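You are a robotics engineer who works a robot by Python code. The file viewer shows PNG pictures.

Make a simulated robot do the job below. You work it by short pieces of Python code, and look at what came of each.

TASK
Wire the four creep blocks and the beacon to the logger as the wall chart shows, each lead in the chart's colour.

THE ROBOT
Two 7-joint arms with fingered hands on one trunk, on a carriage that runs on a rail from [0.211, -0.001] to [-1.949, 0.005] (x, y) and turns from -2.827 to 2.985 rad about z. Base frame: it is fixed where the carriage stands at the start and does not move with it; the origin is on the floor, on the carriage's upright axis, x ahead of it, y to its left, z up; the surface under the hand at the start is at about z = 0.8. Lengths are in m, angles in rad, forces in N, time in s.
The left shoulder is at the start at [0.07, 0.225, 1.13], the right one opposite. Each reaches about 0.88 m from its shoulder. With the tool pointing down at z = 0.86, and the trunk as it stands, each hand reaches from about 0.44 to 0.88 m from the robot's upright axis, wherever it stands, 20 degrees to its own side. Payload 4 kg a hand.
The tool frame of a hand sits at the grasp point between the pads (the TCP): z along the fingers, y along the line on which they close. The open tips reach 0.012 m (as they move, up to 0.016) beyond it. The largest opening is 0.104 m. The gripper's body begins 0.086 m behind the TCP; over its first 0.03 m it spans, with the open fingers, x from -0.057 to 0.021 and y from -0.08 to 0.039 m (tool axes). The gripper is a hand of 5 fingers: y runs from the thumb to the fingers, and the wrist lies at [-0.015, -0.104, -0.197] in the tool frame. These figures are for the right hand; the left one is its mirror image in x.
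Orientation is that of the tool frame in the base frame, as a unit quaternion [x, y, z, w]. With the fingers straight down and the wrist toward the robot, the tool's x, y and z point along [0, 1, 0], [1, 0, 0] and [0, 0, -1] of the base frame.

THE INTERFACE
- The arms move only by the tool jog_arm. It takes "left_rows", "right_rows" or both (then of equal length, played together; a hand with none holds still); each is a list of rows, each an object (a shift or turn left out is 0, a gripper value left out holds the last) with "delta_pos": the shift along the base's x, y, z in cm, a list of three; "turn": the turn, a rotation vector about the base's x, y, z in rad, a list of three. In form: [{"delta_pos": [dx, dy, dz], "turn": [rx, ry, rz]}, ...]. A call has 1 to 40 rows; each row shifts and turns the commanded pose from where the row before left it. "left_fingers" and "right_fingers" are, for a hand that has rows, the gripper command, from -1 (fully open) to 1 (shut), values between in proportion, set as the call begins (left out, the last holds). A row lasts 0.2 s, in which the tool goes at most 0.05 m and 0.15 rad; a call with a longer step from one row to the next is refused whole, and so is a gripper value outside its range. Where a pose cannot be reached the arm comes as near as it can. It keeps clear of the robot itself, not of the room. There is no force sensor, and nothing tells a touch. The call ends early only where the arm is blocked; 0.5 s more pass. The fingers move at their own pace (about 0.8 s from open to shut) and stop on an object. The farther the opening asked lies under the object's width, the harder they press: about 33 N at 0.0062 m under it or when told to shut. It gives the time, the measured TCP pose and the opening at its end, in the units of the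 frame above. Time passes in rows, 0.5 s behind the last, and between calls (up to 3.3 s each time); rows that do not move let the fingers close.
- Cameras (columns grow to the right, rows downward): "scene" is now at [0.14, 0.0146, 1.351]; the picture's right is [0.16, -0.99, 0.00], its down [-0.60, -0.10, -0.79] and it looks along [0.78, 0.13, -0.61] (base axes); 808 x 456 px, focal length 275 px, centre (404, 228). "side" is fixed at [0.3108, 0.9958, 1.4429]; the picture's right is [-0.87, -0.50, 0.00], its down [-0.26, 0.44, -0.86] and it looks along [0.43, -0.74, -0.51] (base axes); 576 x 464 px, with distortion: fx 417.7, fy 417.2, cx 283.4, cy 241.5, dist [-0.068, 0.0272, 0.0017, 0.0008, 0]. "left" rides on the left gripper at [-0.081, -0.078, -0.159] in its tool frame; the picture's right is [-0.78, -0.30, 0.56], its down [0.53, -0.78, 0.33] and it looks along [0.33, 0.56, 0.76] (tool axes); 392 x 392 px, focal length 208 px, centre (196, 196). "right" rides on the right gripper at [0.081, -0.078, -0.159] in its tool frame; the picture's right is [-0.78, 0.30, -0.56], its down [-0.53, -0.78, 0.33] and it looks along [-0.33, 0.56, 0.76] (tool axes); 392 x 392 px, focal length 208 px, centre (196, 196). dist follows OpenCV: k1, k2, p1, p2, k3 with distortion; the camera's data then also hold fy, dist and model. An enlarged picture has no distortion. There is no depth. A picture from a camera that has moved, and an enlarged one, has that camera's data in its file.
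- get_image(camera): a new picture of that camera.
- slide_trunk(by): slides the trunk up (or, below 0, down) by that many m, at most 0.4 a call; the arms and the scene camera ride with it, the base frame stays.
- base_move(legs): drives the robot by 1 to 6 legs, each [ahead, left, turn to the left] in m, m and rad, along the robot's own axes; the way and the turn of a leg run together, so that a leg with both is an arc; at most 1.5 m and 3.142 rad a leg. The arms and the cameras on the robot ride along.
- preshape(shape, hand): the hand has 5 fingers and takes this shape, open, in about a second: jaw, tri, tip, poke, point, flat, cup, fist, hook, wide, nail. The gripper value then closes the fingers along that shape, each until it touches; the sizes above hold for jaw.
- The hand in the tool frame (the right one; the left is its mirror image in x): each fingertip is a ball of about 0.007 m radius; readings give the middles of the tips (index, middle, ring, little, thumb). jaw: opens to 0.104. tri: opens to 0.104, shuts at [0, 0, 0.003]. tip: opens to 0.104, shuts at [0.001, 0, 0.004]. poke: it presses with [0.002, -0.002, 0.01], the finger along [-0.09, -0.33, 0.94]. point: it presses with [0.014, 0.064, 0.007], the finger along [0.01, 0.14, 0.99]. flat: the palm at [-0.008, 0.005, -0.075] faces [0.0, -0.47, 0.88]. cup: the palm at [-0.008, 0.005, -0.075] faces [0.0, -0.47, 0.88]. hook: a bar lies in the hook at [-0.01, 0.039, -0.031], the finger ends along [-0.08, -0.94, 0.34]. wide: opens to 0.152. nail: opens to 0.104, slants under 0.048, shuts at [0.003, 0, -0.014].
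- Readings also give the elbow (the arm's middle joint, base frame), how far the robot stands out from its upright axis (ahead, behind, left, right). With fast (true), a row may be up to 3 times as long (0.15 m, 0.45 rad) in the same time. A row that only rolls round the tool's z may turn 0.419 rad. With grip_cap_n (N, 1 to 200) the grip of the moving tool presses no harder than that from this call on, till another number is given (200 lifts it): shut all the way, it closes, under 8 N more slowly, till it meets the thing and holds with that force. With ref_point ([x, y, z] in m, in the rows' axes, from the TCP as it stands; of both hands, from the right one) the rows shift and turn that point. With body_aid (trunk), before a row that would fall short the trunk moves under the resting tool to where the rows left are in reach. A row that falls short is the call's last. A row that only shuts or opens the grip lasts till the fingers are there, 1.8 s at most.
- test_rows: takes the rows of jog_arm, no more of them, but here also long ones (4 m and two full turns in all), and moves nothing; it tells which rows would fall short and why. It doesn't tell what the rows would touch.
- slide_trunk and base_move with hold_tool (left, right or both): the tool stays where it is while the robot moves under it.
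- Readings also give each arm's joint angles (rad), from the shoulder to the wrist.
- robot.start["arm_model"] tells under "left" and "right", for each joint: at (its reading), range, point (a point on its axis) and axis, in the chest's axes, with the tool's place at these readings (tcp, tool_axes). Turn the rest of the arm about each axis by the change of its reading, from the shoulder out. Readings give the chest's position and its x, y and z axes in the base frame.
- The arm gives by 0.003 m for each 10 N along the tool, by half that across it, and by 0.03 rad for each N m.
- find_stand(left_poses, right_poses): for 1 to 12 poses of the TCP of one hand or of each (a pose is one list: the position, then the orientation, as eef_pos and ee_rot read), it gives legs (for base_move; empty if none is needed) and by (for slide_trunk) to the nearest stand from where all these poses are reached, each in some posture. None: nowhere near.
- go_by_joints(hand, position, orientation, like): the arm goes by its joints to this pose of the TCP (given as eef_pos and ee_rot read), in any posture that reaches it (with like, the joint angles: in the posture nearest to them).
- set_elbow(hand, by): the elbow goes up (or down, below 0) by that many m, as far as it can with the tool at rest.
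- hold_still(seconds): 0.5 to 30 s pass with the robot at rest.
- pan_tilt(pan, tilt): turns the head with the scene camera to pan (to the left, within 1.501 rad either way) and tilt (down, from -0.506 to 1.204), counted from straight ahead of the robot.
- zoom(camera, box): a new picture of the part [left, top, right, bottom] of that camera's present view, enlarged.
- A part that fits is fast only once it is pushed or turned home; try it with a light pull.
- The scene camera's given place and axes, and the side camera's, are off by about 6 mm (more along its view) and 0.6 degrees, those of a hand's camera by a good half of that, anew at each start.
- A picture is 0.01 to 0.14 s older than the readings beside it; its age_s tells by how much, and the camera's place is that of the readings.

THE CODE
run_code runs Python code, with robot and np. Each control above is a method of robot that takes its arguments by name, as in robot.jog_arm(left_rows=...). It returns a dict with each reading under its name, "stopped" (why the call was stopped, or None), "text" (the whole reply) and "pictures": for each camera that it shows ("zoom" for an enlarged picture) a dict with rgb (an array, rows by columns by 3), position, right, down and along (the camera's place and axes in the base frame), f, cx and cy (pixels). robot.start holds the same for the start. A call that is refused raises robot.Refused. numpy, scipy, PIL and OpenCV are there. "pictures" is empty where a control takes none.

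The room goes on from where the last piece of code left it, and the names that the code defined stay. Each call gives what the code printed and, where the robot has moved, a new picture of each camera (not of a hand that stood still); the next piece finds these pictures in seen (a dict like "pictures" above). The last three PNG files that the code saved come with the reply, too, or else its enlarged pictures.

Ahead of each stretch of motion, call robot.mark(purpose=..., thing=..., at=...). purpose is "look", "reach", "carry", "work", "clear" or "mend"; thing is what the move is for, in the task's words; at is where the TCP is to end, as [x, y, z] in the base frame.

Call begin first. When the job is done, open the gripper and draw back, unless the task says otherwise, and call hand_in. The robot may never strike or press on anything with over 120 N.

Request:
begin()

```text
The code runs in /workdir/runs/start0.
t: 0.0
left_eef_pos: [0.5044, 0.3703, 1.2002]
left_ee_rot: [0.707, 0.708, 0.0, 0.0]
left_finger_gap: 0.1039
left_shape: jaw
left_fingertips: [[-0.0052, 0.0579, 0.0028], [0.0117, 0.0587, 0.0036], [0.028, 0.0595, -0.0001], [0.0426, 0.0572, -0.0201], [-0.0003, -0.0587, 0.0023]]
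left_joint angles: [1.491, 0.995, -0.529, 1.754, 1.246, -2.011, 0.487]
left_elbow: [0.2648, 0.5043, 1.1346]
right_eef_pos: [0.6111, -0.1027, 1.2514]
right_ee_rot: [0.707, 0.707, 0.0, 0.0]
right_finger_gap: 0.1037
right_shape: jaw
right_fingertips: [[0.006, 0.0582, 0.0029], [-0.0109, 0.0589, 0.0031], [-0.0288, 0.0589, -0.0007], [-0.0432, 0.0568, -0.0189], [0.0, -0.0597, 0.0024]]
right_joint angles: [1.977, 0.387, -1.192, 1.288, -1.868, 1.777, -2.313]
right_elbow: [0.3647, -0.3356, 1.2615]
trunk travel left (down, up): [-0.625, 0.315]
robot x, y, heading: [-0.0009, 0.0032, -0.002]
stands out: [0.688, 2.17, 0.583, 0.415]
chest position: [-0.0009, 0.0002, 1.13]
chest axes: [[1.0, 0.0, 0.0], [0.0, 1.0, 0.0], [0.0, 0.0, 1.0]]
head pan, tilt: [0.161, 0.66]
at 0 s; pictures: scene, right, left, side
```

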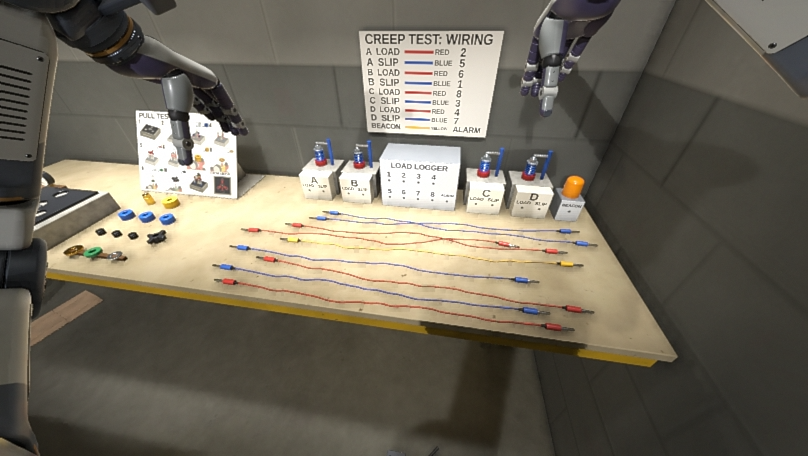

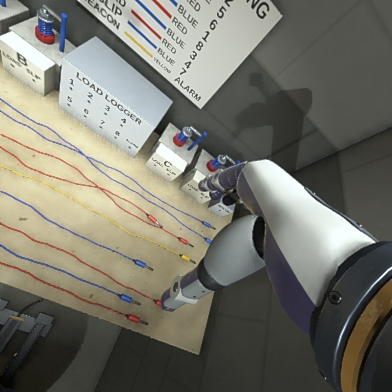

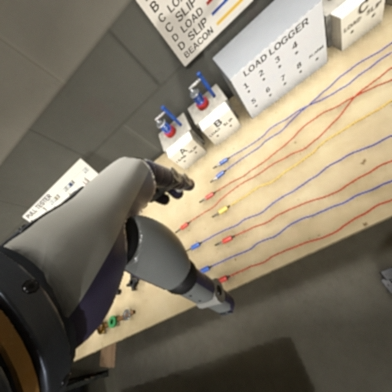

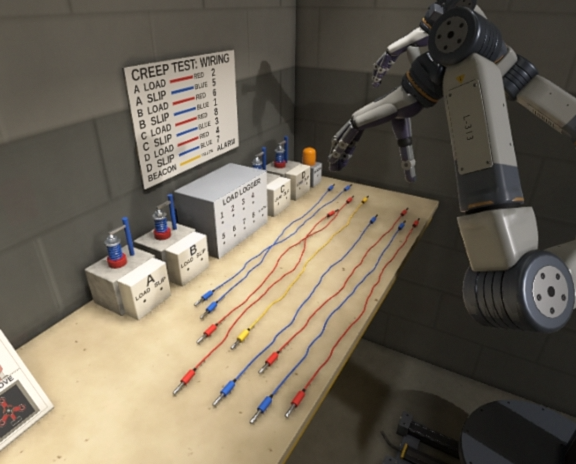

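```python
import numpy as np, json
from PIL import Image
print(robot.start.keys())
print({k:v for k,v in robot.start.items() if k not in ('pictures','text')})
for k,p in robot.start['pictures'].items():
    print(k,{a:b for a,b in p.items() if a!='rgb'})
z=robot.zoom(camera='scene',box=[350,20,520,145])
z=robot.zoom(camera='scene',box=[290,125,470,225])
z=robot.zoom(camera='scene',box=[440,130,620,230])
```

```text
dict_keys(['stopped', 'text', 't', 'left_eef_pos', 'left_ee_rot', 'left_finger_gap', 'left_shape', 'left_fingertips', 'left_joint angles', 'left_elbow', 'right_eef_pos', 'right_ee_rot', 'right_finger_gap', 'right_shape', 'right_fingertips', 'right_joint angles', 'right_elbow', 'trunk travel left (down, up)', 'robot x, y, heading', 'stands out', 'chest position', 'chest axes', 'head pan, tilt', 'pictures', 'arm_model'])
{'stopped': None, 't': 0.0, 'left_eef_pos': [0.5044, 0.3703, 1.2002], 'left_ee_rot': [0.707, 0.708, 0.0, 0.0], 'left_finger_gap': 0.1039, 'left_shape': 'jaw', 'left_fingertips': [[-0.0052, 0.0579, 0.0028], [0.0117, 0.0587, 0.0036], [0.028, 0.0595, -0.0001], [0.0426, 0.0572, -0.0201], [-0.0003, -0.0587, 0.0023]], 'left_joint angles': [1.491, 0.995, -0.529, 1.754, 1.246, -2.011, 0.487], 'left_elbow': [0.2648, 0.5043, 1.1346], 'right_eef_pos': [0.6111, -0.1027, 1.2514], 'right_ee_rot': [0.707, 0.707, 0.0, 0.0], 'right_finger_gap': 0.1037, 'right_shape': 'jaw', 'right_fingertips': [[0.006, 0.0582, 0.0029], [-0.0109, 0.0589, 0.0031], [-0.0288, 0.0589, -0.0007], [-0.0432, 0.0568, -0.0189], [0.0, -0.0597, 0.0024]], 'right_joint angles': [1.977, 0.387, -1.192, 1.288, -1.868, 1.777, -2.313], 'right_elbow': [0.3647, -0.3356, 1.2615], 'trunk travel left (down, up)': [-0.625, 0.315], 'robot x, y, heading': [-0.0009, 0.0032, -0.002], 'stands out': [0.688, 2.17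, 0.583, 0.415], 'chest position': [-0.0009, 0.0002, 1.13], 'chest axes': [[1.0, 0.0, 0.0], [0.0, 1.0, 0.0], [0.0, 0.0, 1.0]], 'head pan, tilt': [0.161, 0.66], 'arm_model': {'left': {'at': [1.49016, 0.99431, -0.52814, 1.75475, 1.24582, -2.0101, 0.48695], 'range': [[-1.15192, 2.96706], [-0.40143, 2.56563], [-2.56563, 2.56563], [0.03491, 2.51327], [-2.86234, 2.86234], [-2.00713, 2.00713], [-3.00197, 3.00197]], 'point': [[0.07, 0.155, 0.0], [0.07, 0.225, 0.0], [0.1254, 0.3105, -0.0045], [0.2645, 0.5045, 0.0016], [0.3162, 0.4767, 0.0879], [0.3995, 0.3845, 0.2665], [0.4326, 0.3845, 0.2226]], 'axis': [[0.0, -1.0, 0.0], [0.0805, 0.0, 0.9968], [-0.5434, -0.8383, 0.0439], [0.6812, -0.4709, -0.5605], [-0.3829, 0.4234, -0.821], [-0.3737, -0.8838, -0.2815], [-0.6018, 0.0001, 0.7987]], 'slides': [False, False, False, False, False, False, False], 'tcp': [0.504, 0.3695, 0.0693], 'tool_axes': [[0.0, 1.0, -0.0001], [1.0, 0.0, 0.0], [0.0, -0.0001, -1.0]]}, 'right': {'at': [1.97816, 0.38676, -1.19276, 1.2884, -1.8682, 1.77622, -2.31274], 'range': [[-1.15192, 2.96706], [-0.40143, 2.56563], [-2.56563, 2.56563], [0.03491, 2.51327], [-2.86234, 2.86234], [-2.00713, 2.00713], [-3.00197, 3.00197]], 'point': [[0.07, -0.155, 0.0], [0.07, -0.225, 0.0], [0.1567, -0.2635, 0.0374], [0.3626, -0.336, 0.1343], [0.4195, -0.2742, 0.1961], [0.5077, -0.1172, 0.3182], [0.5408, -0.1172, 0.2743]], 'axis': [[0.0, -1.0, 0.0], [0.3962, 0.0, -0.9182], [0.8504, -0.3772, 0.3669], [-0.496, -0.3419, 0.7982], [0.4056, 0.7216, 0.5611], [-0.5888, 0.6758, -0.4435], [0.6018, 0.0001, -0.7987]], 'slides': [False, False, False, False, False, False, False], 'tcp': [0.6122, -0.1021, 0.121], 'tool_axes': [[0.0, 1.0, 0.0001], [1.0, 0.0, -0.0001], [-0.0001, 0.0001, -1.0]]}}}
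scene {'position': array([0.14  , 0.0146, 1.351 ]), 'right': array([ 0.16  , -0.9871,  0.    ]), 'down': array([-0.6044, -0.0979, -0.7906]), 'along': array([ 0.7805,  0.1265, -0.6123]), 'f': 275.1, 'cx': 404.0, 'cy': 228.0, 'age_s': 0.043}
right {'position': array([ 0.5334, -0.0225,  1.4088]), 'right': array([ 0.2978, -0.7756,  0.5566]), 'down': array([-0.7761, -0.5361, -0.3319]), 'along': array([ 0.5557, -0.3331, -0.7616]), 'f': 207.8, 'cx': 196.0, 'cy': 196.0, 'age_s': 0.037}
left {'position': array([0.425 , 0.2875, 1.3586]), 'right': array([-0.2966, -0.7757, -0.5571]), 'down': array([-0.7763,  0.5356, -0.3325]), 'along': array([ 0.5563,  0.3338, -0.761 ]), 'f': 207.8, 'cx': 196.0, 'cy': 196.0, 'age_s': 0.053}
side {'position': array([0.3108, 0.9958, 1.4429]), 'right': array([-0.8658, -0.5003,  0.    ]), 'down': array([-0.2568,  0.4445, -0.8582]), 'along': array([ 0.4294, -0.743 , -0.5134]), 'f': 417.7, 'cx': 283.4, 'cy': 241.5, 'fy': 417.2, 'dist': array([-0.068 ,  0.0272,  0.0017,  0.0008,  0.    ]), 'model': 'radial', 'age_s': 0.035}
at 0 s; pictures: 002_zoom.png, 003_zoom.png, 004_zoom.png
```

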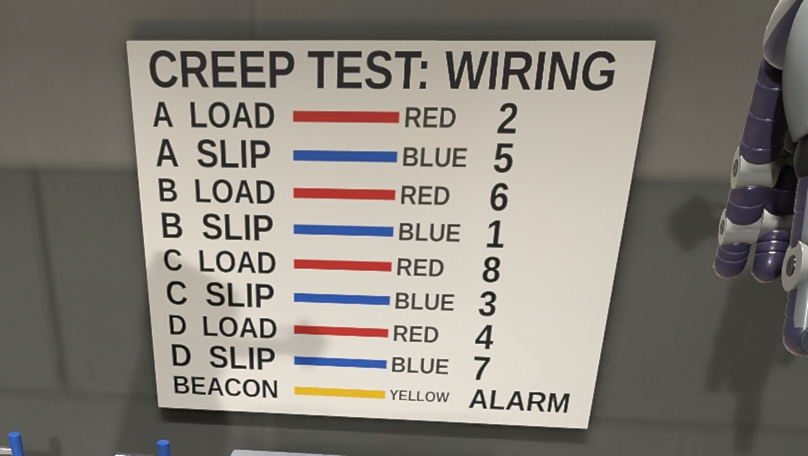

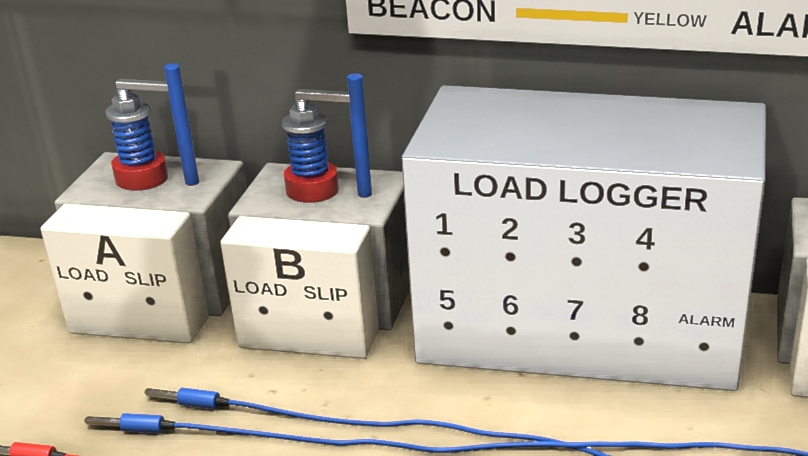

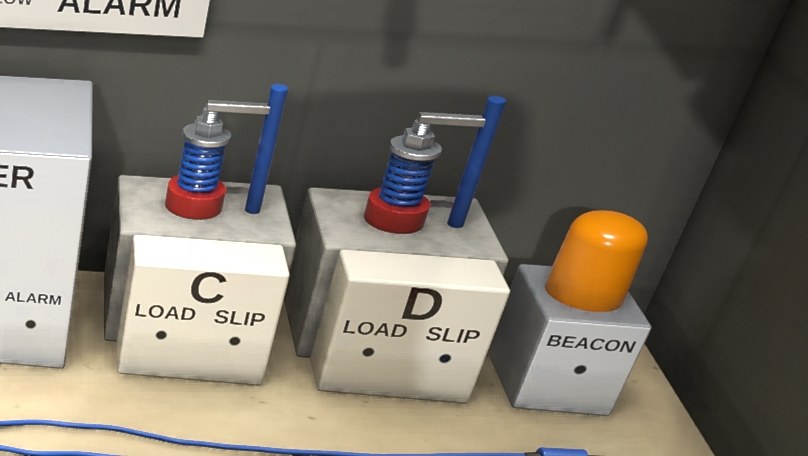

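```python
z=robot.zoom(camera='scene',box=[200,195,400,305])
z=robot.zoom(camera='scene',box=[440,215,660,345])
z=robot.zoom(camera='scene',box=[330,195,530,305])
import os
print(os.listdir('.'))
print({a:b for a,b in z['pictures']['zoom'].items() if a!='rgb'})
```

```text
['now.json', '.link', '.new', '.mark', '.shown', 'printed.txt', 'pics']
{'position': array([0.14  , 0.0146, 1.351 ]), 'right': array([ 0.16  , -0.9871,  0.    ]), 'down': array([-0.6044, -0.0979, -0.7906]), 'along': array([ 0.7805,  0.1265, -0.6123]), 'f': 1111.2, 'cx': 299.0, 'cy': 139.1, 'age_s': 0.043}
at 0 s; pictures: 005_zoom.png, 006_zoom.png, 007_zoom.png
```

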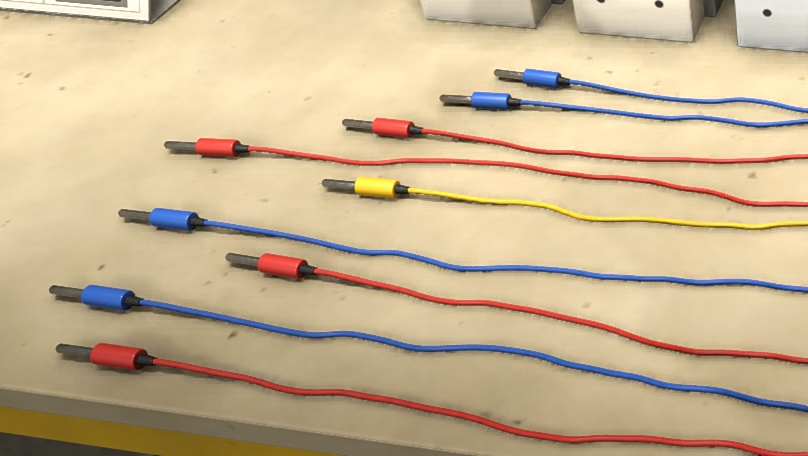

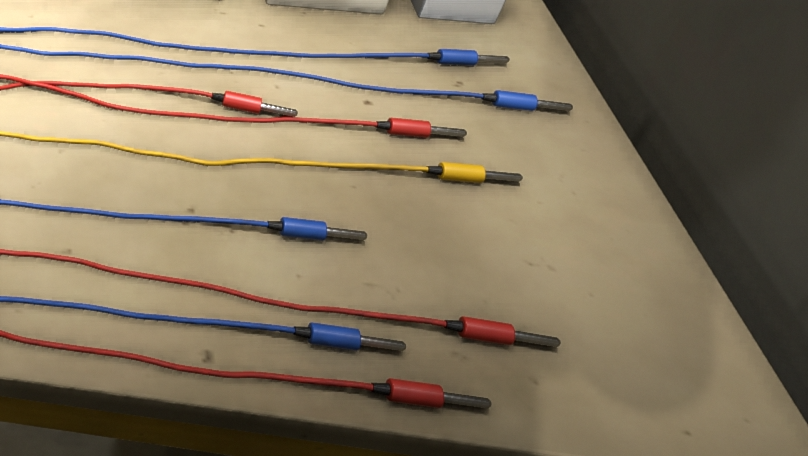

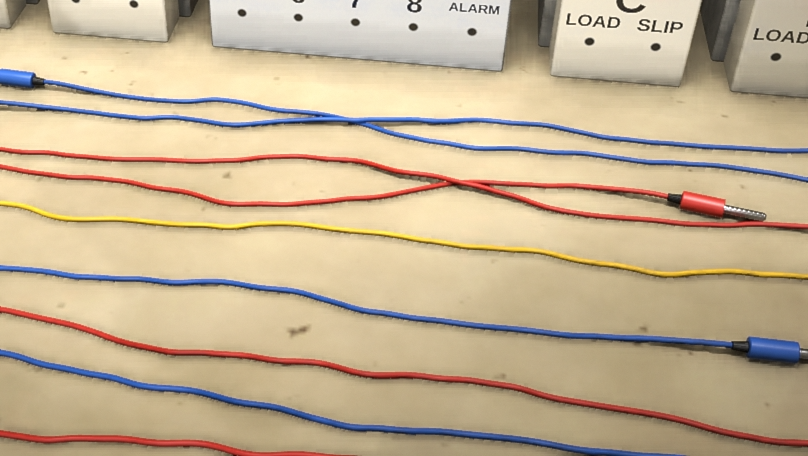

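```python
import cv2, pickle
from scipy.spatial.transform import Rotation as Rot
from scipy.optimize import least_squares
Z={}
def zz(name,cam,box):
    r=robot.zoom(camera=cam,box=box); Z[name]=r['pictures']['zoom']; return Z[name]
zz('sideAB','side',[90,220,220,330])
zz('sideL','side',[170,155,290,265])
zz('sideCD','side',[245,130,345,220])
for k in Z: print(k,Z[k]['rgb'].shape,{a:b for a,b in Z[k].items() if a!='rgb'})
```

```text
sideAB (461, 576, 3) {'position': array([0.3108, 0.9958, 1.4429]), 'right': array([-0.8658, -0.5003,  0.    ]), 'down': array([-0.2568,  0.4445, -0.8582]), 'along': array([ 0.4294, -0.743 , -0.5134]), 'f': 1719.4, 'cx': 823.6, 'cy': 90.6, 'age_s': 0.035}
sideL (461, 576, 3) {'position': array([0.3108, 0.9958, 1.4429]), 'right': array([-0.8658, -0.5003,  0.    ]), 'down': array([-0.2568,  0.4445, -0.8582]), 'along': array([ 0.4294, -0.743 , -0.5134]), 'f': 1733.0, 'cx': 511.5, 'cy': 362.7, 'age_s': 0.035}
sideCD (461, 576, 3) {'position': array([0.3108, 0.9958, 1.4429]), 'right': array([-0.8658, -0.5003,  0.    ]), 'down': array([-0.2568,  0.4445, -0.8582]), 'along': array([ 0.4294, -0.743 , -0.5134]), 'f': 2115.8, 'cx': 228.7, 'cy': 569.7, 'age_s': 0.035}
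at 0 s; pictures: 008_zoom.png, 009_zoom.png, 010_zoom.png
```

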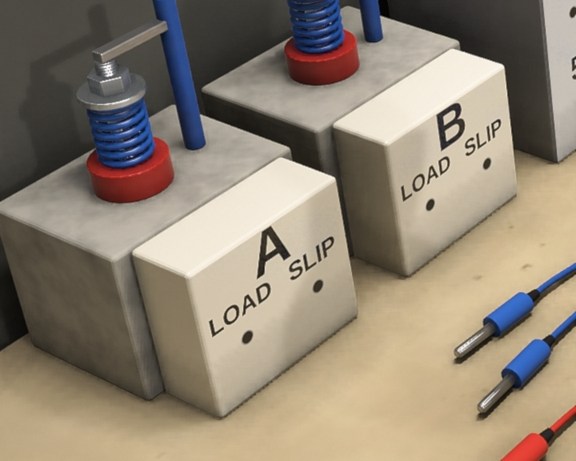

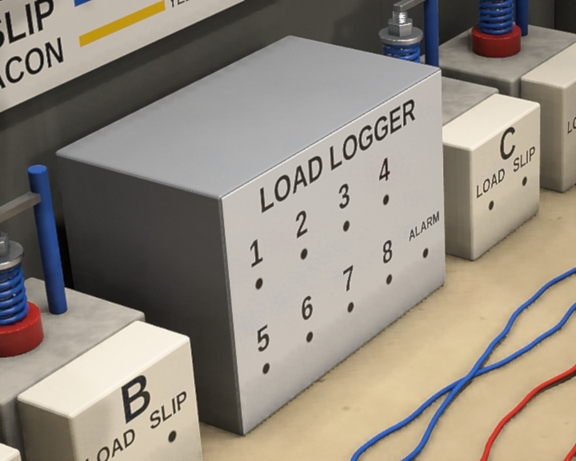

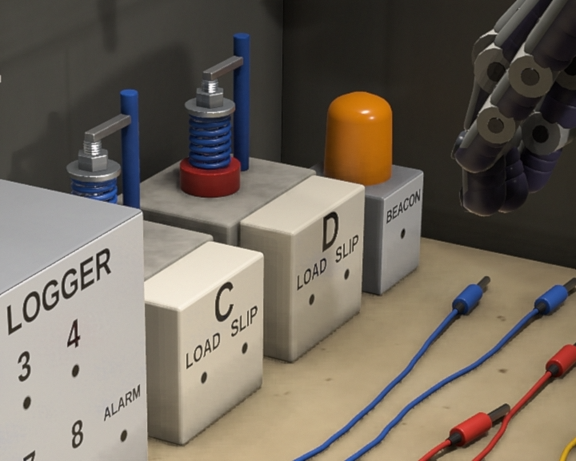

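```python
zz('rightL','right',[50,55,170,175])
zz('rightCD','right',[130,120,250,240])
zz('leftL','left',[215,0,345,130])
for k in Z: print(k,Z[k]['rgb'].shape,{a:b for a,b in Z[k].items() if a in('f','cx','cy')})
```

```text
sideAB (461, 576, 3) {'f': 1719.4, 'cx': 823.6, 'cy': 90.6}
sideL (461, 576, 3) {'f': 1733.0, 'cx': 511.5, 'cy': 362.7}
sideCD (461, 576, 3) {'f': 2115.8, 'cx': 228.7, 'cy': 569.7}
rightL (392, 392, 3) {'f': 678.8, 'cx': 476.9, 'cy': 460.6}
rightCD (392, 392, 3) {'f': 678.8, 'cx': 215.6, 'cy': 248.3}
leftL (392, 392, 3) {'f': 626.6, 'cx': -57.3, 'cy': 591.0}
at 0 s; pictures: 011_zoom.png, 012_zoom.png, 013_zoom.png
```

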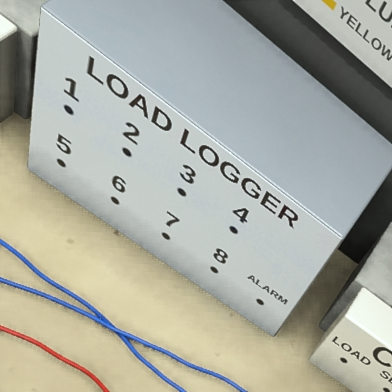

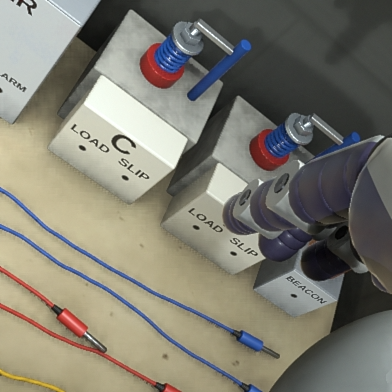

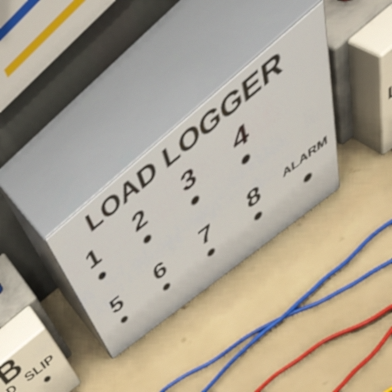

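```python
def ray(p,u,v):
    d=p['along']+p['right']*(u-p['cx'])/p['f']+p['down']*(v-p['cy'])/p['f']
    return np.array(p['position']),d/np.linalg.norm(d)
def proj(p,X):
    X=np.asarray(X,float)-p['position']
    x=X@p['right']/(X@p['along']); y=X@p['down']/(X@p['along'])
    if 'dist' in p:
        k1,k2,p1,p2,k3=p['dist']; r2=x*x+y*y; s=1+k1*r2+k2*r2*r2
        x,y=x*s+2*p1*x*y+p2*(r2+2*x*x), y*s+p1*(r2+2*y*y)+2*p2*x*y
    return np.stack([p['cx']+p['f']*x,p['cy']+p.get('fy',p['f'])*y],-1)
def tri(rays):
    A=np.zeros((3,3));b=np.zeros(3)
    for o,d in rays:
        M=np.eye(3)-np.outer(d,d);A+=M;b+=M@o
    X=np.linalg.solve(A,b)
    return X,[np.linalg.norm(np.cross(X-o,d)) for o,d in rays]
def onz(p,u,v,z):
    o,d=ray(p,u,v); return o+d*(z-o[2])/d[2]
def blob(p,u,v,r=9):
    g=p['rgb'].astype(float).mean(2)
    for it in range(3):
        u0,v0=int(round(u)),int(round(v))
        x0=max(u0-r,0);y0=max(v0-r,0)
        w=g[y0:v0+r+1,x0:u0+r+1]
        bg=np.percentile(w,75); lo=w.min()
        m=np.clip((bg-w)/(bg-lo),0,1)
        from scipy import ndimage as ni
        lab,n=ni.label(m>0.3)
        yy,xx=np.mgrid[0:w.shape[0],0:w.shape[1]]
        best=min(range(1,n+1),key=lambda i:((xx[lab==i].mean()+x0-u)**2+(yy[lab==i].mean()+y0-v)**2)+(1e3 if (lab==i).sum()<4 else 0))
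        mk=ni.binary_dilation(lab==best); ww=np.clip(m-0.15,0,0.55)*mk
        u=(ww*xx).sum()/ww.sum()+x0; v=(ww*yy).sum()/ww.sum()+y0
    return u+0.5,v+0.5
zz('scL','scene',[290,125,470,225]); zz('scR','scene',[440,130,620,230]); zz('leftAB','left',[150,85,250,185])
obs={
'scL':{'AL':(88,296),'AS':(150,301),'BL':(263,310),'BS':(328,316),'1':(445,252),'2':(510,257),'3':(576,262),'4':(644,267),'5':(448,326),'6':(511,331),'7':(574,336),'8':(639,341),'AA':(704,347)},
'scR':{'CL':(161,335),'CS':(234,341),'DL':(368,352),'DS':(445,358),'BE':(580,369)},
'sideAB':{'AL':(247,337),'AS':(318,286),'BL':(430,205),'BS':(487,163)},
'sideL':{'1':(259,284),'2':(304,254),'3':(346,226),'4':(386,200),'5':(266,369),'6':(309,337),'7':(350,307),'8':(389,279),'AA':(425,253)},
'sideCD':{'CL':(204,378),'CS':(244,348),'DL':(311,300),'DS':(347,274),'BE':(403,234)},
'rightL':{'1':(69,110),'2':(127,152),'3':(181,191),'4':(234,230),'5':(61,163),'6':(115,200),'7':(166,236),'8':(214,269),'AA':(260,302)},
'rightCD':{'CL':(82,147),'CS':(124,177),'DL':(196,227),'DS':(233,253),'BE':(294,295)},
'leftL':{'1':(102,275),'2':(147,239),'3':(195,200),'4':(246,159),'5':(124,319),'6':(167,286),'7':(211,252),'8':(258,215),'AA':(308,177),'BS':(46,378)}}
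O={}
for k in obs:
    for s,(u,v) in obs[k].items():
        O.setdefault(s,{})[k]=blob(Z[k],u,v)
S0={}
for s in O:
    X,e=tri([ray(Z[k],*uv) for k,uv in O[s].items()]); S0[s]=X
    print(s,X.round(4),np.round(e,4))
```

```text
AL [0.9666 0.5049 0.834 ] [0.002 0.002]
AS [0.9664 0.4505 0.834 ] [0.0023 0.0023]
BL [0.9661 0.3537 0.834 ] [0.0027 0.0027]
BS [0.966  0.3011 0.835 ] [0.0032 0.0037 0.003 ]
1 [0.9636 0.2029 0.901 ] [0.0043 0.0031 0.0025 0.0031]
2 [0.9634 0.1526 0.9009] [0.0047 0.0033 0.0025 0.003 ]
3 [0.9632 0.1024 0.9009] [0.005  0.0035 0.0026 0.0028]
4 [0.963  0.0522 0.9009] [0.0053 0.0038 0.0027 0.0026]
5 [0.9639 0.2029 0.8354] [0.0047 0.0032 0.0025 0.0031]
6 [0.9638 0.1526 0.8353] [0.0049 0.0035 0.0026 0.003 ]
7 [0.9635 0.1024 0.8353] [0.0053 0.0037 0.0027 0.0028]
8 [0.9634 0.0521 0.8353] [0.0056 0.0039 0.0028 0.0026]
AA [0.9632 0.0019 0.8353] [0.0059 0.0041 0.003  0.0025]
CL [ 0.962  -0.0968  0.8351] [0.0068 0.0041 0.0035]
CS [ 0.9619 -0.151   0.8351] [0.0072 0.0044 0.0038]
DL [ 0.9618 -0.2475  0.8348] [0.008  0.0047 0.0043]
DS [ 0.9617 -0.3018  0.8346] [0.0084 0.0049 0.0046]
BE [ 0.9617 -0.3954  0.8343] [0.0091 0.0052 0.0052]
at 0 s; pictures: 014_zoom.png, 015_zoom.png, 016_zoom.png
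```

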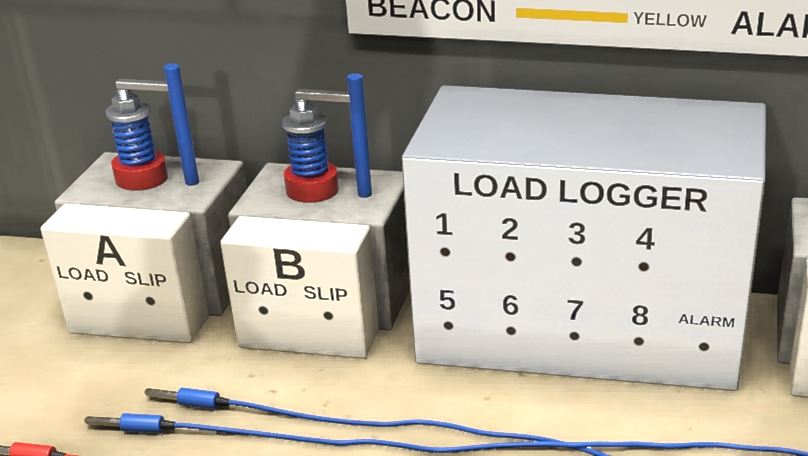

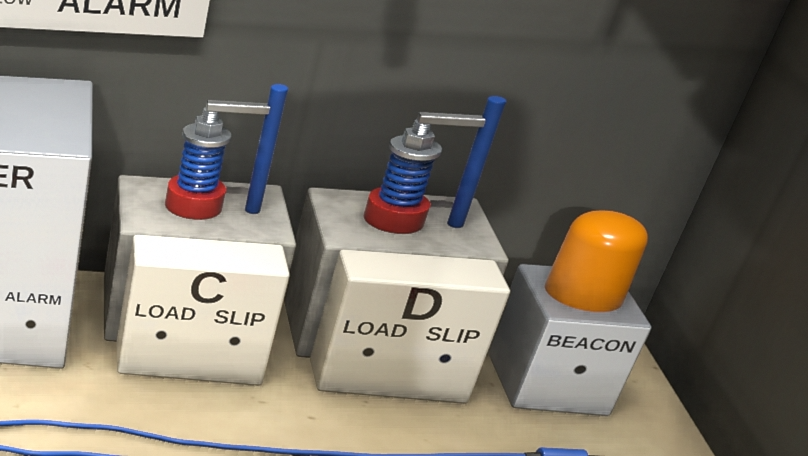

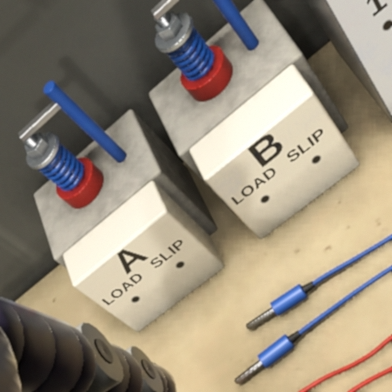

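```python
for s,(u,v) in {'AL':(136,299),'AS':(180,265),'BL':(265,199),'BS':(316,159)}.items(): O[s]['leftAB']=blob(Z['leftAB'],u,v)
zz('scPL','scene',[200,195,400,305]); zz('scPR','scene',[440,215,660,345])
PLpx={'L1':(543,78),'L2':(491,101),'L3':(392,127),'L4':(217,147),'L5':(377,187),'L6':(172,219),'L7':(282,265),'L8':(106,297),'L9':(116,356)}
PRpx={'R1':(459,57),'R2':(516,100),'R3':(243,102),'R4':(410,128),'R5':(464,172),'R6':(304,228),'R7':(488,330),'R8':(336,335),'R9':(416,392)}
P0={}
for k,uv in PLpx.items(): P0[k]=onz(Z['scPL'],*uv,0.80)
for k,uv in PRpx.items(): P0[k]=onz(Z['scPR'],*uv,0.80)
full=robot.start['pictures']
for k in P0: print(k,P0[k].round(3),{c:proj(full[c],P0[k]).round(0).tolist() for c in ('side','left','right')})
zz('sidePL','side',[150,280,330,435]); zz('sidePR','side',[310,170,430,245]); zz('leftPL','left',[160,150,290,290]);zz('rightPR','right',[110,200,240,330])
```

```text
L1 [0.889 0.384 0.8  ] {'side': [205.0, 294.0], 'left': [225.0, 160.0], 'right': [-21.0, 81.0]}
L2 [0.849 0.416 0.8  ] {'side': [210.0, 307.0], 'left': [221.0, 174.0], 'right': [-50.0, 79.0]}
L3 [0.802 0.481 0.8  ] {'side': [208.0, 330.0], 'left': [211.0, 195.0], 'right': [-108.0, 67.0]}
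L4 [0.754 0.608 0.8  ] {'side': [186.0, 377.0], 'left': [186.0, 226.0], 'right': [-225.0, 26.0]}
L5 [0.728 0.457 0.8  ] {'side': [241.0, 335.0], 'left': [225.0, 209.0], 'right': [-133.0, 92.0]}
L6 [0.67 0.59 0.8 ] {'side': [227.0, 389.0], 'left': [197.0, 246.0], 'right': [-283.0, 52.0]}
L7 [0.638 0.483 0.8  ] {'side': [270.0, 359.0], 'left': [229.0, 239.0], 'right': [-216.0, 108.0]}
L8 [0.59  0.585 0.8  ] {'side': [264.0, 405.0], 'left': [207.0, 269.0], 'right': [-368.0, 77.0]}
L9 [0.543 0.544 0.8  ] {'side': [297.0, 399.0], 'left': [224.0, 280.0], 'right': [-379.0, 115.0]}
R1 [ 0.909 -0.389  0.8  ] {'side': [329.0, 186.0], 'left': [503.0, -49.0], 'right': [211.0, 224.0]}
R2 [ 0.853 -0.42   0.8  ] {'side': [345.0, 186.0], 'left': [552.0, -59.0], 'right': [213.0, 241.0]}
R3 [ 0.812 -0.185  0.8  ] {'side': [329.0, 212.0], 'left': [438.0, 38.0], 'right': [156.0, 218.0]}
R4 [ 0.8   -0.319  0.8  ] {'side': [348.0, 198.0], 'left': [519.0, -11.0], 'right': [187.0, 241.0]}
R5 [ 0.753 -0.348  0.8  ] {'side': [363.0, 198.0], 'left': [568.0, -19.0], 'right': [190.0, 258.0]}
R6 [ 0.671 -0.212  0.8  ] {'side': [371.0, 218.0], 'left': [525.0, 52.0], 'right': [144.0, 264.0]}
R7 [ 0.597 -0.319  0.8  ] {'side': [403.0, 211.0], 'left': [673.0, 18.0], 'right': [165.0, 304.0]}
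R8 [ 0.576 -0.217  0.8  ] {'side': [400.0, 224.0], 'left': [597.0, 73.0], 'right': [130.0, 299.0]}
R9 [ 0.54  -0.259  0.8  ] {'side': [414.0, 222.0], 'left': [671.0, 63.0], 'right': [138.0, 319.0]}
at 0 s; pictures: 020_zoom.png, 021_zoom.png, 022_zoom.png
```

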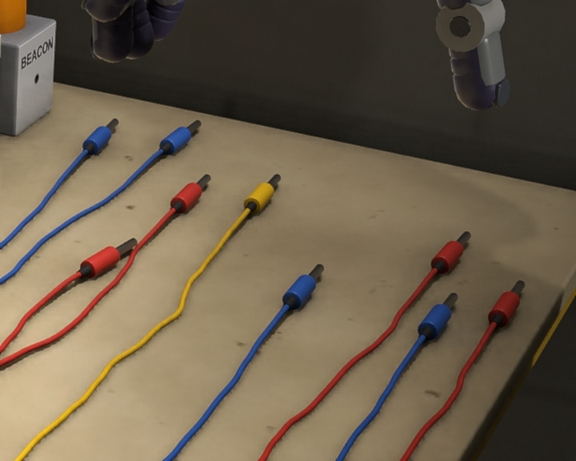

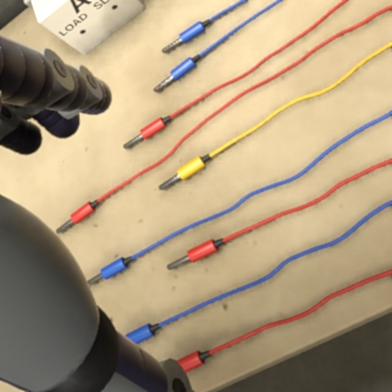

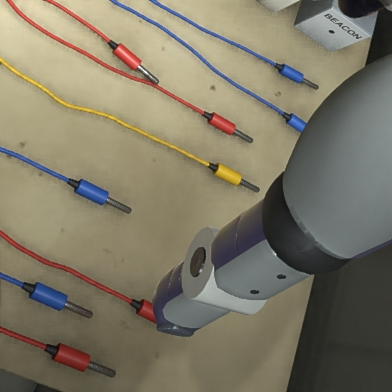

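```python
from scipy import ndimage as ni
COL={'L1':'b','L2':'b','L3':'r','L4':'r','L5':'y','L6':'b','L7':'r','L8':'b','L9':'r','R1':'b','R2':'b','R3':'r','R4':'r','R5':'y','R6':'b','R7':'r','R8':'b','R9':'r'}
def cmask(rgb,c):
    a=rgb.astype(float); R,G,B=a[...,0],a[...,1],a[...,2]
    if c=='b': return (B>R+25)&(B>G+10)
    if c=='r': return (R>1.55*G)&(R>1.55*B)&(R>50)
    if c=='y': return (B<0.5*R)&(G>0.6*R)&(R>70)
def body(p,u,v,c,rad):
    m=ni.binary_fill_holes(ni.binary_closing(cmask(p['rgb'],c),iterations=1))
    k=cv2.getStructuringElement(cv2.MORPH_ELLIPSE,(2*rad+1,2*rad+1))
    m2=cv2.morphologyEx(m.astype(np.uint8),cv2.MORPH_OPEN,k)
    lab,n=ni.label(m2)
    cs=np.array(ni.center_of_mass(m2,lab,range(1,n+1)))[:,::-1]
    i=np.argmin(((cs-[u,v])**2).sum(1))
    return cs[i]+0.5, np.linalg.norm(cs[i]-[u,v]), lab==i+1
OP={}
for k in P0:
    ims=['scPL','sidePL','leftPL'] if k[0]=='L' else ['scPR','sidePR','rightPR']
    for im in ims:
        if (k,im) in [('L8','leftPL'),('L9','leftPL'),('R2','rightPR'),('R7','rightPR')]: continue
        u,v=proj(Z[im],P0[k])
        if im.startswith('side'): 
            sc=Z[im]['f']/417.7; u+=sc*1.5; v+=sc*3
        c,d,m=body(Z[im],u,v,COL[k],3)
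        OP.setdefault(k,{})[im]=tuple(c)
    X,e=tri([ray(Z[i],*uv) for i,uv in OP[k].items()])
    print(k,X.round(4),np.round(e,4),{i:np.round(uv).tolist() for i,uv in OP[k].items()})
```

```text
L1 [0.8816 0.3854 0.8042] [0.0026 0.0029 0.0032] {'scPL': [541.0, 78.0], 'sidePL': [197.0, 44.0], 'leftPL': [192.0, 32.0]}
L2 [0.8438 0.4158 0.8044] [0.0024 0.0025 0.0032] {'scPL': [490.0, 100.0], 'sidePL': [209.0, 78.0], 'leftPL': [183.0, 69.0]}
L3 [0.7965 0.481  0.8032] [0.0022 0.0024 0.0033] {'scPL': [392.0, 128.0], 'sidePL': [205.0, 147.0], 'leftPL': [153.0, 129.0]}
L4 [0.7508 0.608  0.8034] [0.0025 0.0018 0.0036] {'scPL': [216.0, 148.0], 'sidePL': [138.0, 286.0], 'leftPL': [82.0, 213.0]}
L5 [0.7228 0.4581 0.8026] [0.0029 0.0007 0.0028] {'scPL': [376.0, 188.0], 'sidePL': [301.0, 163.0], 'leftPL': [193.0, 171.0]}
L6 [0.6672 0.5905 0.8041] [0.0026 0.0018 0.0037] {'scPL': [171.0, 219.0], 'sidePL': [256.0, 317.0], 'leftPL': [113.0, 269.0]}
L7 [0.6346 0.4842 0.803 ] [0.0023 0.002  0.0034] {'scPL': [281.0, 266.0], 'sidePL': [385.0, 230.0], 'leftPL': [203.0, 251.0]}
L8 [0.5872 0.5839 0.8023] [0.0003 0.0003] {'scPL': [104.0, 297.0], 'sidePL': [364.0, 365.0]}
L9 [0.541  0.5423 0.8017] [0.0003 0.0003] {'scPL': [116.0, 356.0], 'sidePL': [461.0, 348.0]}
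R1 [ 0.8949 -0.3764  0.8036] [0.0082 0.0046 0.0053] {'scPR': [459.0, 57.0], 'sidePR': [100.0, 137.0], 'rightPR': [292.0, 74.0]}
R2 [ 0.8427 -0.4146  0.8006] [0.0056 0.0056] {'scPR': [517.0, 100.0], 'sidePR': [179.0, 138.0]}
R3 [ 0.8021 -0.1776  0.8028] [0.006  0.0042 0.0042] {'scPR': [243.0, 103.0], 'sidePR': [104.0, 260.0], 'rightPR': [127.0, 57.0]}
R4 [ 0.7909 -0.3101  0.8022] [0.0069 0.0042 0.0048] {'scPR': [410.0, 128.0], 'sidePR': [189.0, 196.0], 'rightPR': [222.0, 124.0]}
R5 [ 0.7434 -0.3384  0.8025] [0.0067 0.0039 0.005 ] {'scPR': [463.0, 172.0], 'sidePR': [262.0, 194.0], 'rightPR': [228.0, 175.0]}
R6 [ 0.6647 -0.206   0.8027] [0.0052 0.0033 0.0043] {'scPR': [304.0, 228.0], 'sidePR': [302.0, 288.0], 'rightPR': [92.0, 193.0]}
R7 [ 0.5919 -0.3172  0.8   ] [0.0035 0.0035] {'scPR': [488.0, 331.0], 'sidePR': [451.0, 253.0]}
R8 [ 0.5714 -0.2109  0.802 ] [0.0048 0.0031 0.0045] {'scPR': [336.0, 336.0], 'sidePR': [438.0, 317.0], 'rightPR': [49.0, 297.0]}
R9 [ 0.5359 -0.2533  0.8017] [0.0048 0.0031 0.0048] {'scPR': [417.0, 392.0], 'sidePR': [507.0, 304.0], 'rightPR': [73.0, 358.0]}
at 0 s; pictures: none, as the robot has not moved
```

```python
CAMS=['scene','side','left','right']
def camof(name):
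    return 'side' if name.startswith('side') else 'scene' if name.startswith('sc') else 'left' if name.startswith('left') else 'right'
def corr(p,c):
    # c: 6 numbers in the camera frame (rot, trans)
    M=np.stack([p['right'],p['down'],p['along']],1)
    U,_,Vt=np.linalg.svd(M);M=U@Vt
    M2=M@Rot.from_rotvec(c[:3]).as_matrix()
    q=dict(p);q['right'],q['down'],q['along']=M2.T;q['position']=p['position']+M@c[3:6]
    return q
SK=list(O);PK=list(OP)
def unpack(x):
    C={c:x[6*i:6*i+6] for i,c in enumerate(CAMS)}
    S={s:x[24+3*i:27+3*i] for i,s in enumerate(SK)}
    n=24+3*len(SK)
    P={s:x[n+3*i:n+3+3*i] for i,s in enumerate(PK)}
    return C,S,P
def res(x):
    C,S,P=unpack(x);r=[]
    for c in CAMS:
        sr,st=(0.007,0.004) if c in('scene','side') else (0.004,0.0025)
        r+=list(C[c][:3]/sr)+list(C[c][3:]/np.array([st,st,st*1.5]))
    cz={k:corr(Z[k],C[camof(k)]) for k in Z}
    for s in SK:
        for k,uv in O[s].items(): r+=list((proj(cz[k],S[s])-uv)/0.4)
    for s in PK:
        for k,uv in OP[s].items(): r+=list((proj(cz[k],P[s])-uv)/1.2)
    low=[s for s in SK if s not in '1234']
    zl=np.mean([S[s][2] for s in low]); r+=[(S[s][2]-zl)/0.0003 for s in low]
    zp=np.mean([P[s][2] for s in PK]); r+=[(P[s][2]-zp)/0.0005 for s in PK]
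    return np.array(r)
x0=np.concatenate([np.zeros(24)]+[S0[s] for s in SK]+[P0[s] for s in PK])
sol=least_squares(res,x0,loss='soft_l1')
C,S,P=unpack(sol.x)
print(np.sqrt((sol.fun**2).mean()))
for c in C: print(c,C[c].round(4))
for s in S: print(s,S[s].round(4))
for s in P: print(s,P[s].round(4))
cov=np.linalg.inv(sol.jac.T@sol.jac);print(np.sqrt(np.diag(cov))[24:48].round(4))
```

```text
0.3125963118288386
scene [-0.0062 -0.0049  0.0049 -0.0011 -0.004   0.0042]
side [ 0.0076 -0.002   0.0017  0.0005  0.0065 -0.0004]
left [-0.0017  0.0018 -0.0009  0.0013 -0.0003  0.0011]
right [-0.0002  0.0033  0.0016  0.0009  0.0001 -0.006 ]
AL [0.9645 0.5075 0.8361]
AS [0.9643 0.4533 0.8361]
BL [0.9639 0.3569 0.8361]
BS [0.9638 0.3027 0.8361]
1 [0.9632 0.2043 0.9015]
2 [0.9631 0.1541 0.9014]
3 [0.9629 0.1039 0.9014]
4 [0.9627 0.0536 0.9014]
5 [0.9634 0.2043 0.8361]
6 [0.9632 0.1541 0.8361]
7 [0.963  0.1039 0.8361]
8 [0.9629 0.0536 0.8361]
AA [0.9627 0.0034 0.836 ]
CL [ 0.9624 -0.0949  0.836 ]
CS [ 0.9623 -0.1492  0.836 ]
DL [ 0.962  -0.2456  0.836 ]
DS [ 0.9618 -0.2998  0.836 ]
BE [ 0.9615 -0.3932  0.836 ]
L1 [0.8798 0.3867 0.8051]
L2 [0.8423 0.4169 0.8051]
L3 [0.7946 0.482  0.8049]
L4 [0.7492 0.6087 0.8049]
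L5 [0.7219 0.4592 0.8049]
L6 [0.6661 0.5913 0.8051]
L7 [0.6334 0.4852 0.8049]
L8 [0.5867 0.587  0.8052]
L9 [0.5407 0.5456 0.805 ]
R1 [ 0.8947 -0.3743  0.8051]
R2 [ 0.839  -0.4046  0.8051]
R3 [ 0.8012 -0.175   0.8049]
R4 [ 0.7898 -0.307   0.805 ]
R5 [ 0.7425 -0.3352  0.8051]
R6 [ 0.6639 -0.2031  0.8051]
R7 [ 0.5902 -0.3079  0.8051]
R8 [ 0.5706 -0.2075  0.805 ]
R9 [ 0.5352 -0.2495  0.8051]
[0.0042 0.0031 0.005  0.0042 0.0029 0.005  0.0042 0.0026 0.005  0.0042
 0.0025 0.005  0.0042 0.0024 0.0047 0.0042 0.0024 0.0047 0.0042 0.0024
 0.0047 0.0043 0.0025 0.0047]
at 0 s; pictures: none, as the robot has not moved
```

```python
a=zz('scR6','scene',[455,245,590,321])
b=zz('sideHand','side',[320,100,430,190])
c=zz('scHand','scene',[490,30,640,125])
ims=[Image.fromarray(q['rgb']) for q in (a,b,c)]
```

```text
at 0 s; pictures: 023_zoom.png, 024_zoom.png, 025_zoom.png
```

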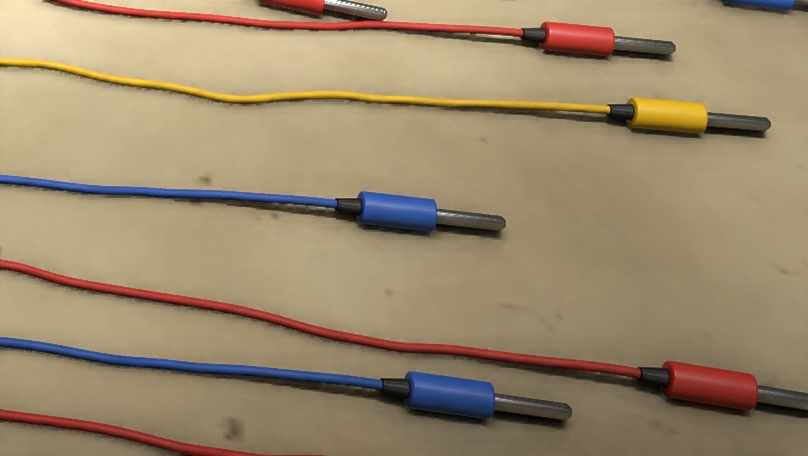

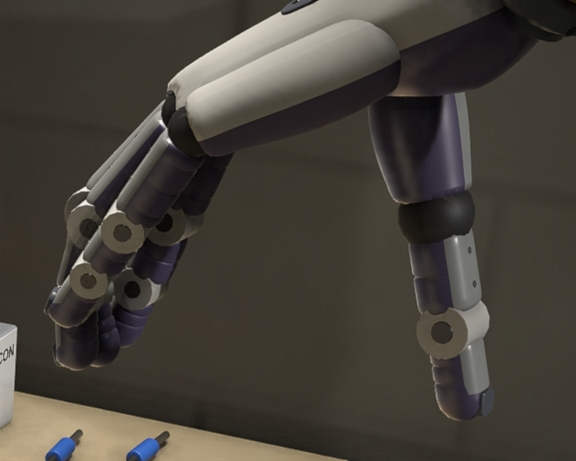

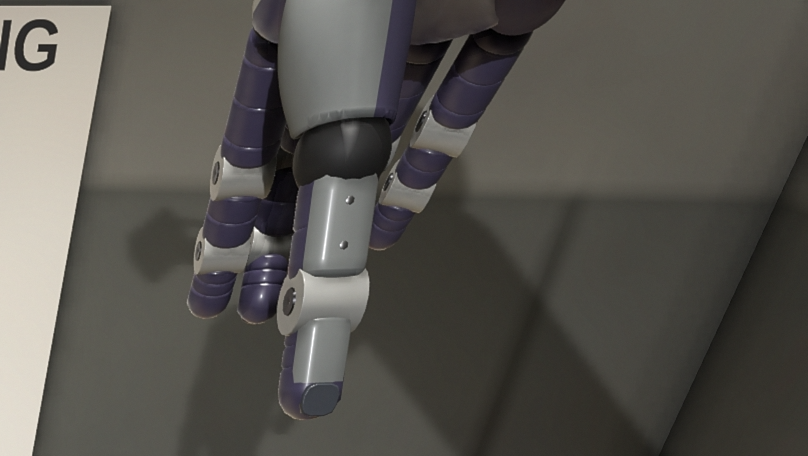

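```python
q=corr(Z['scR6'],C['scene'])
pts=[onz(q,u,v,0.805) for u,v in [(337,204),(361,208),(437,216),(505,224)]]
print(np.round(pts,4),np.linalg.norm(np.diff(pts,axis=0),axis=1))
dist=(pts[1]-q['position'])@q['along'];print('mm/px',dist/q['f']*1e3)
Image.fromarray(Z['scR6']['rgb'][170:260,320:520]).resize((1200,540),Image.BICUBIC).save('a.png')
# arm model
AM=robot.start['arm_model']
def fk(h,qj,full=False):
    m=AM[h];R=np.eye(3);t=np.zeros(3);pts=[]
    for i in range(7):
        a=np.array(m['axis'][i]);a/=np.linalg.norm(a);p=np.array(m['point'][i])
        pts.append(R@p+t)
        Ri=Rot.from_rotvec(a*(qj[i]-m['at'][i])).as_matrix()
        t=R@(p-Ri@p)+t;R=R@Ri
    T=np.array(m['tool_axes']).T
    if full: return R@np.array(m['tcp'])+t,R@T,pts
    return R@np.array(m['tcp'])+t,R@T
for h in AM: print(h,fk(h,robot.start[h+'_joint angles']))
# table outline
qs=corr(full['scene'],C['scene'])
for uv in [(678,357),(587,210),(48,270),(240,175)]: print(uv,onz(qs,*uv,0.798).round(3))
# heights
for nm,a,b in [('logger top front left',('scL',403,157),('sideL',220,197)),('logger top back left',('scL',443,86),('sideL',57,153)),('logger bottom left',('scL',415,362),('sideL',245,435)),('post B',('scL',355,77),('sideL',38,169)),('A box top front left',('scL',41,229),('sideAB',190,277)),('A box bottom',('scL',70,333),('sideAB',220,417)),('post D',('scR',496,100),('sideCD',242,36)),('beacon top',('scR',612,214),('sideCD',361,93))]:
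    print(nm,tri([ray(corr(Z[k],C[camof(k)]),u,v) for k,u,v in (a,b)]))
```

```text
[[ 0.6634 -0.1772  0.805 ]
 [ 0.6627 -0.1871  0.805 ]
 [ 0.6631 -0.2186  0.805 ]
 [ 0.6629 -0.2464  0.805 ]] [0.00992503 0.03149363 0.02778897]
mm/px 0.4324333180151161
left (array([0.50380843, 0.36994311, 0.06931702]), array([[-1.21611550e-03,  9.99998649e-01, -1.10579806e-03],
       [ 9.99999254e-01,  1.21627942e-03,  1.47581322e-04],
       [ 1.48926082e-04, -1.10561775e-03, -9.99999383e-01]]))
right (array([ 0.61223907, -0.10234322,  0.12055161]), array([[ 2.87142678e-04,  9.99998377e-01, -1.78156829e-03],
       [ 9.99999836e-01, -2.86252707e-04,  5.05390771e-04],
       [ 5.04879984e-04, -1.78171311e-03, -9.99998295e-01]]))
(678, 357) [ 0.508 -0.483  0.798]
(587, 210) [ 1.041 -0.488  0.798]
(48, 270) [0.506 1.076 0.798]
(240, 175) [1.102 0.901 0.798]
logger top front left (array([0.96505854, 0.23277412, 0.97549688]), [np.float64(0.00010823297901405729), np.float64(0.0001082329790141097)])
logger top back left (array([1.10237248, 0.23178982, 0.97574606]), [np.float64(0.00024147999560809102), np.float64(0.0002414799956083179)])
logger bottom left (array([0.96283614, 0.23342449, 0.79904007]), [np.float64(0.0002539330364775425), np.float64(0.00025393303647710803)])
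post B (array([1.05851085, 0.29177704, 0.99675367]), [np.float64(0.000175094130265177), np.float64(0.00017509413026539194)])
A box top front left (array([0.96490308, 0.53402735, 0.89469913]), [np.float64(0.00011664865568262468), np.float64(0.0001166486556826873)])
A box bottom (array([0.96715069, 0.5340346 , 0.79671583]), [np.float64(0.00048204536208598057), np.float64(0.0004820453620860905)])
post D (array([ 1.05579107, -0.30882238,  0.99697264]), [np.float64(0.00019737762712781107), np.float64(0.00019737762712770975)])
beacon top (array([ 0.998715  , -0.38848264,  0.94202651]), [np.float64(1.8676050858833304e-05), np.float64(1.8676050858645344e-05)])
at 0 s; pictures: a.png
```

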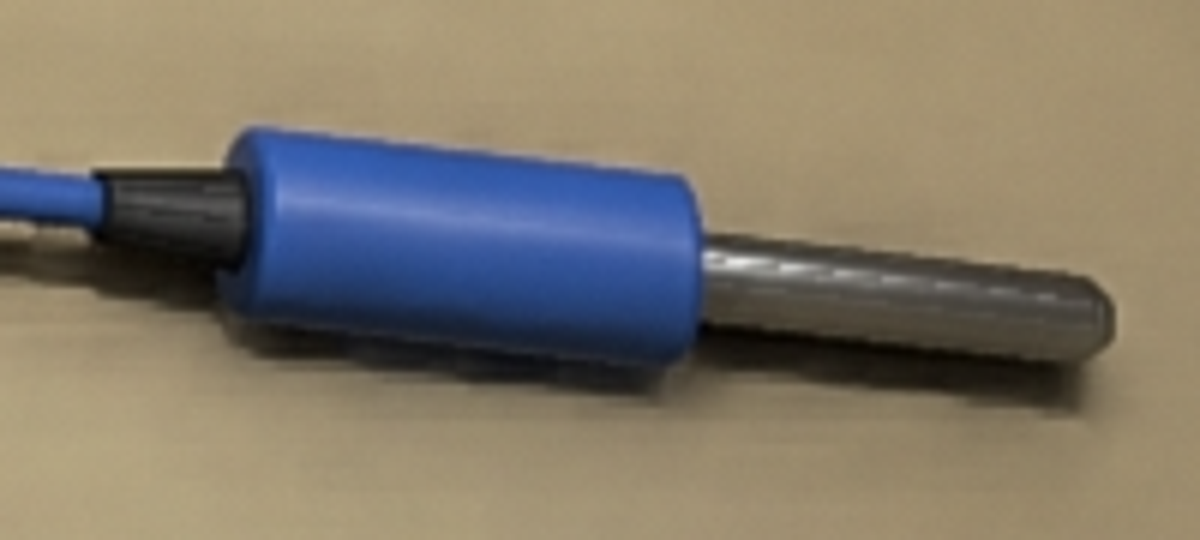

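```python
UP=np.array([0,0,1.])
def gpose(h,yaw,lean,flip=False,roll=0):
    d=np.array([np.cos(yaw),np.sin(yaw),0])
    x=d*np.cos(lean)+UP*np.sin(lean); z=-UP*np.cos(lean)+d*np.sin(lean)
    if (h=='left')!=flip: x=-x
    R=np.stack([x,np.cross(z,x),z],1)
    return Rot.from_rotvec(d*roll).as_matrix()@R
def ik(h,p,R,chest,q0,w=1e-3):
    rg=np.array(AM[h]['range']);mid=rg.mean(1);half=(rg[:,1]-rg[:,0])/2
    def f(q):
        a,B=fk(h,q)
        return np.concatenate([(a+chest-p),0.3*Rot.from_matrix(B@R.T).as_rotvec(),w*((q-mid)/half)**3*3])
    s=least_squares(f,np.clip(q0,rg[:,0]+1e-3,rg[:,1]-1e-3),bounds=(rg[:,0],rg[:,1]),max_nfev=60)
    return s.x,np.linalg.norm(s.fun[:6]),np.min(np.minimum(s.x-rg[:,0],rg[:,1]-s.x))
import time;t0=time.time()
q0={h:np.array(robot.start[h+'_joint angles']) for h in AM}
def path(h,poses,chest,q):
    out=[]
    for p,yaw,lean,flip in poses:
        q,e,m=ik(h,np.array(p),gpose(h,yaw,lean,flip),chest,q)
        out.append((q,e,m))
    return out
L=np.radians(20)
for cx,cz in [(0.2,1.13),(0.2,1.25)]:
  ch=np.array([cx,0,cz])
  for h,s,sg,ini in [('right','R1',-1,1),('right','R9',-1,1),('left','L1',1,-1),('left','L9',1,-1)]:
    # from the start yaw round through 'pin ahead' to the plug's yaw
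    tgt=S['5'] if h=='left' else S['7']
    poses=[(tgt+[-0.1,0,0.15],ini*np.pi/4,L,False),(tgt+[-0.018,0,0],0,L,False),((tgt+P[s])/2+[0,0,0.05],sg*np.pi/4,L,False),(P[s],sg*np.pi/2,L,False)]
    o=path(h,poses,ch,q0[h])
    print(cx,cz,h,s)
    for q,e,m in o[1::2]: print('   ',q.round(2),round(e,4),round(m,2),(fk(h,q,True)[2][3]+ch).round(2))
print(time.time()-t0)
zz('sideArm','side',[320,0,576,206])
```

```text
0.2 1.13 right R1
    [ 1.38 -0.4  -1.57  0.41 -2.38  1.58 -0.63] 0.0729 0.0 [ 0.57 -0.07  1.07]
    [ 1.4   0.15 -1.8   0.12 -1.68  1.88  0.04] 0.069 0.09 [ 0.6  -0.25  1.07]
0.2 1.13 right R9
    [ 1.38 -0.4  -1.57  0.41 -2.38  1.58 -0.63] 0.0729 0.0 [ 0.57 -0.07  1.07]
    [ 1.58  0.73 -2.04  1.96 -1.24  1.65  1.29] 0.0 0.35 [ 0.54 -0.44  1.12]
0.2 1.13 left L1
    [ 1.29  0.2  -1.33  0.85  0.54 -1.67  2.3 ] 0.0 0.34 [0.59 0.27 1.04]
    [ 1.35  0.04  1.19  0.16 -1.57 -1.88  3.  ] 0.0583 0.0 [0.6  0.26 1.06]
0.2 1.13 left L9
    [ 1.29  0.2  -1.33  0.85  0.54 -1.67  2.3 ] 0.0 0.34 [0.59 0.27 1.04]
    [ 0.3   1.25 -0.41  1.46  1.03 -2.01  3.  ] 0.113 0.0 [0.32 0.54 1.02]
0.2 1.25 right R1
    [ 1.19 -0.4  -1.58  0.34 -2.51  1.41 -0.57] 0.0941 0.0 [ 0.55 -0.07  1.14]
    [ 1.25  0.14 -2.03  0.12 -1.43  1.67  0.09] 0.0944 0.09 [ 0.59 -0.25  1.13]
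0.2 1.25 right R9
    [ 1.19 -0.4  -1.58  0.34 -2.51  1.41 -0.57] 0.0941 0.0 [ 0.55 -0.07  1.14]
    [ 1.25  0.66 -1.98  1.73 -1.47  1.58  1.22] 0.0 0.42 [ 0.53 -0.42  1.15]
0.2 1.25 left L1
    [ 1.05 -0.01 -0.93  0.48  0.05 -1.41  2.22] 0.0001 0.4 [0.57 0.21 1.09]
    [ 1.18  0.01  1.24  0.23 -1.57 -1.68  3.  ] 0.0852 0.0 [0.59 0.25 1.13]
0.2 1.25 left L9
    [ 1.05 -0.01 -0.93  0.48  0.05 -1.41  2.22] 0.0001 0.4 [0.57 0.21 1.09]
    [ 0.84 -0.22  1.41  1.46 -1.59 -1.45  2.12] 0.0 0.18 [0.52 0.17 1.03]
5.443963289260864
at 0 s; pictures: 026_zoom.png
```

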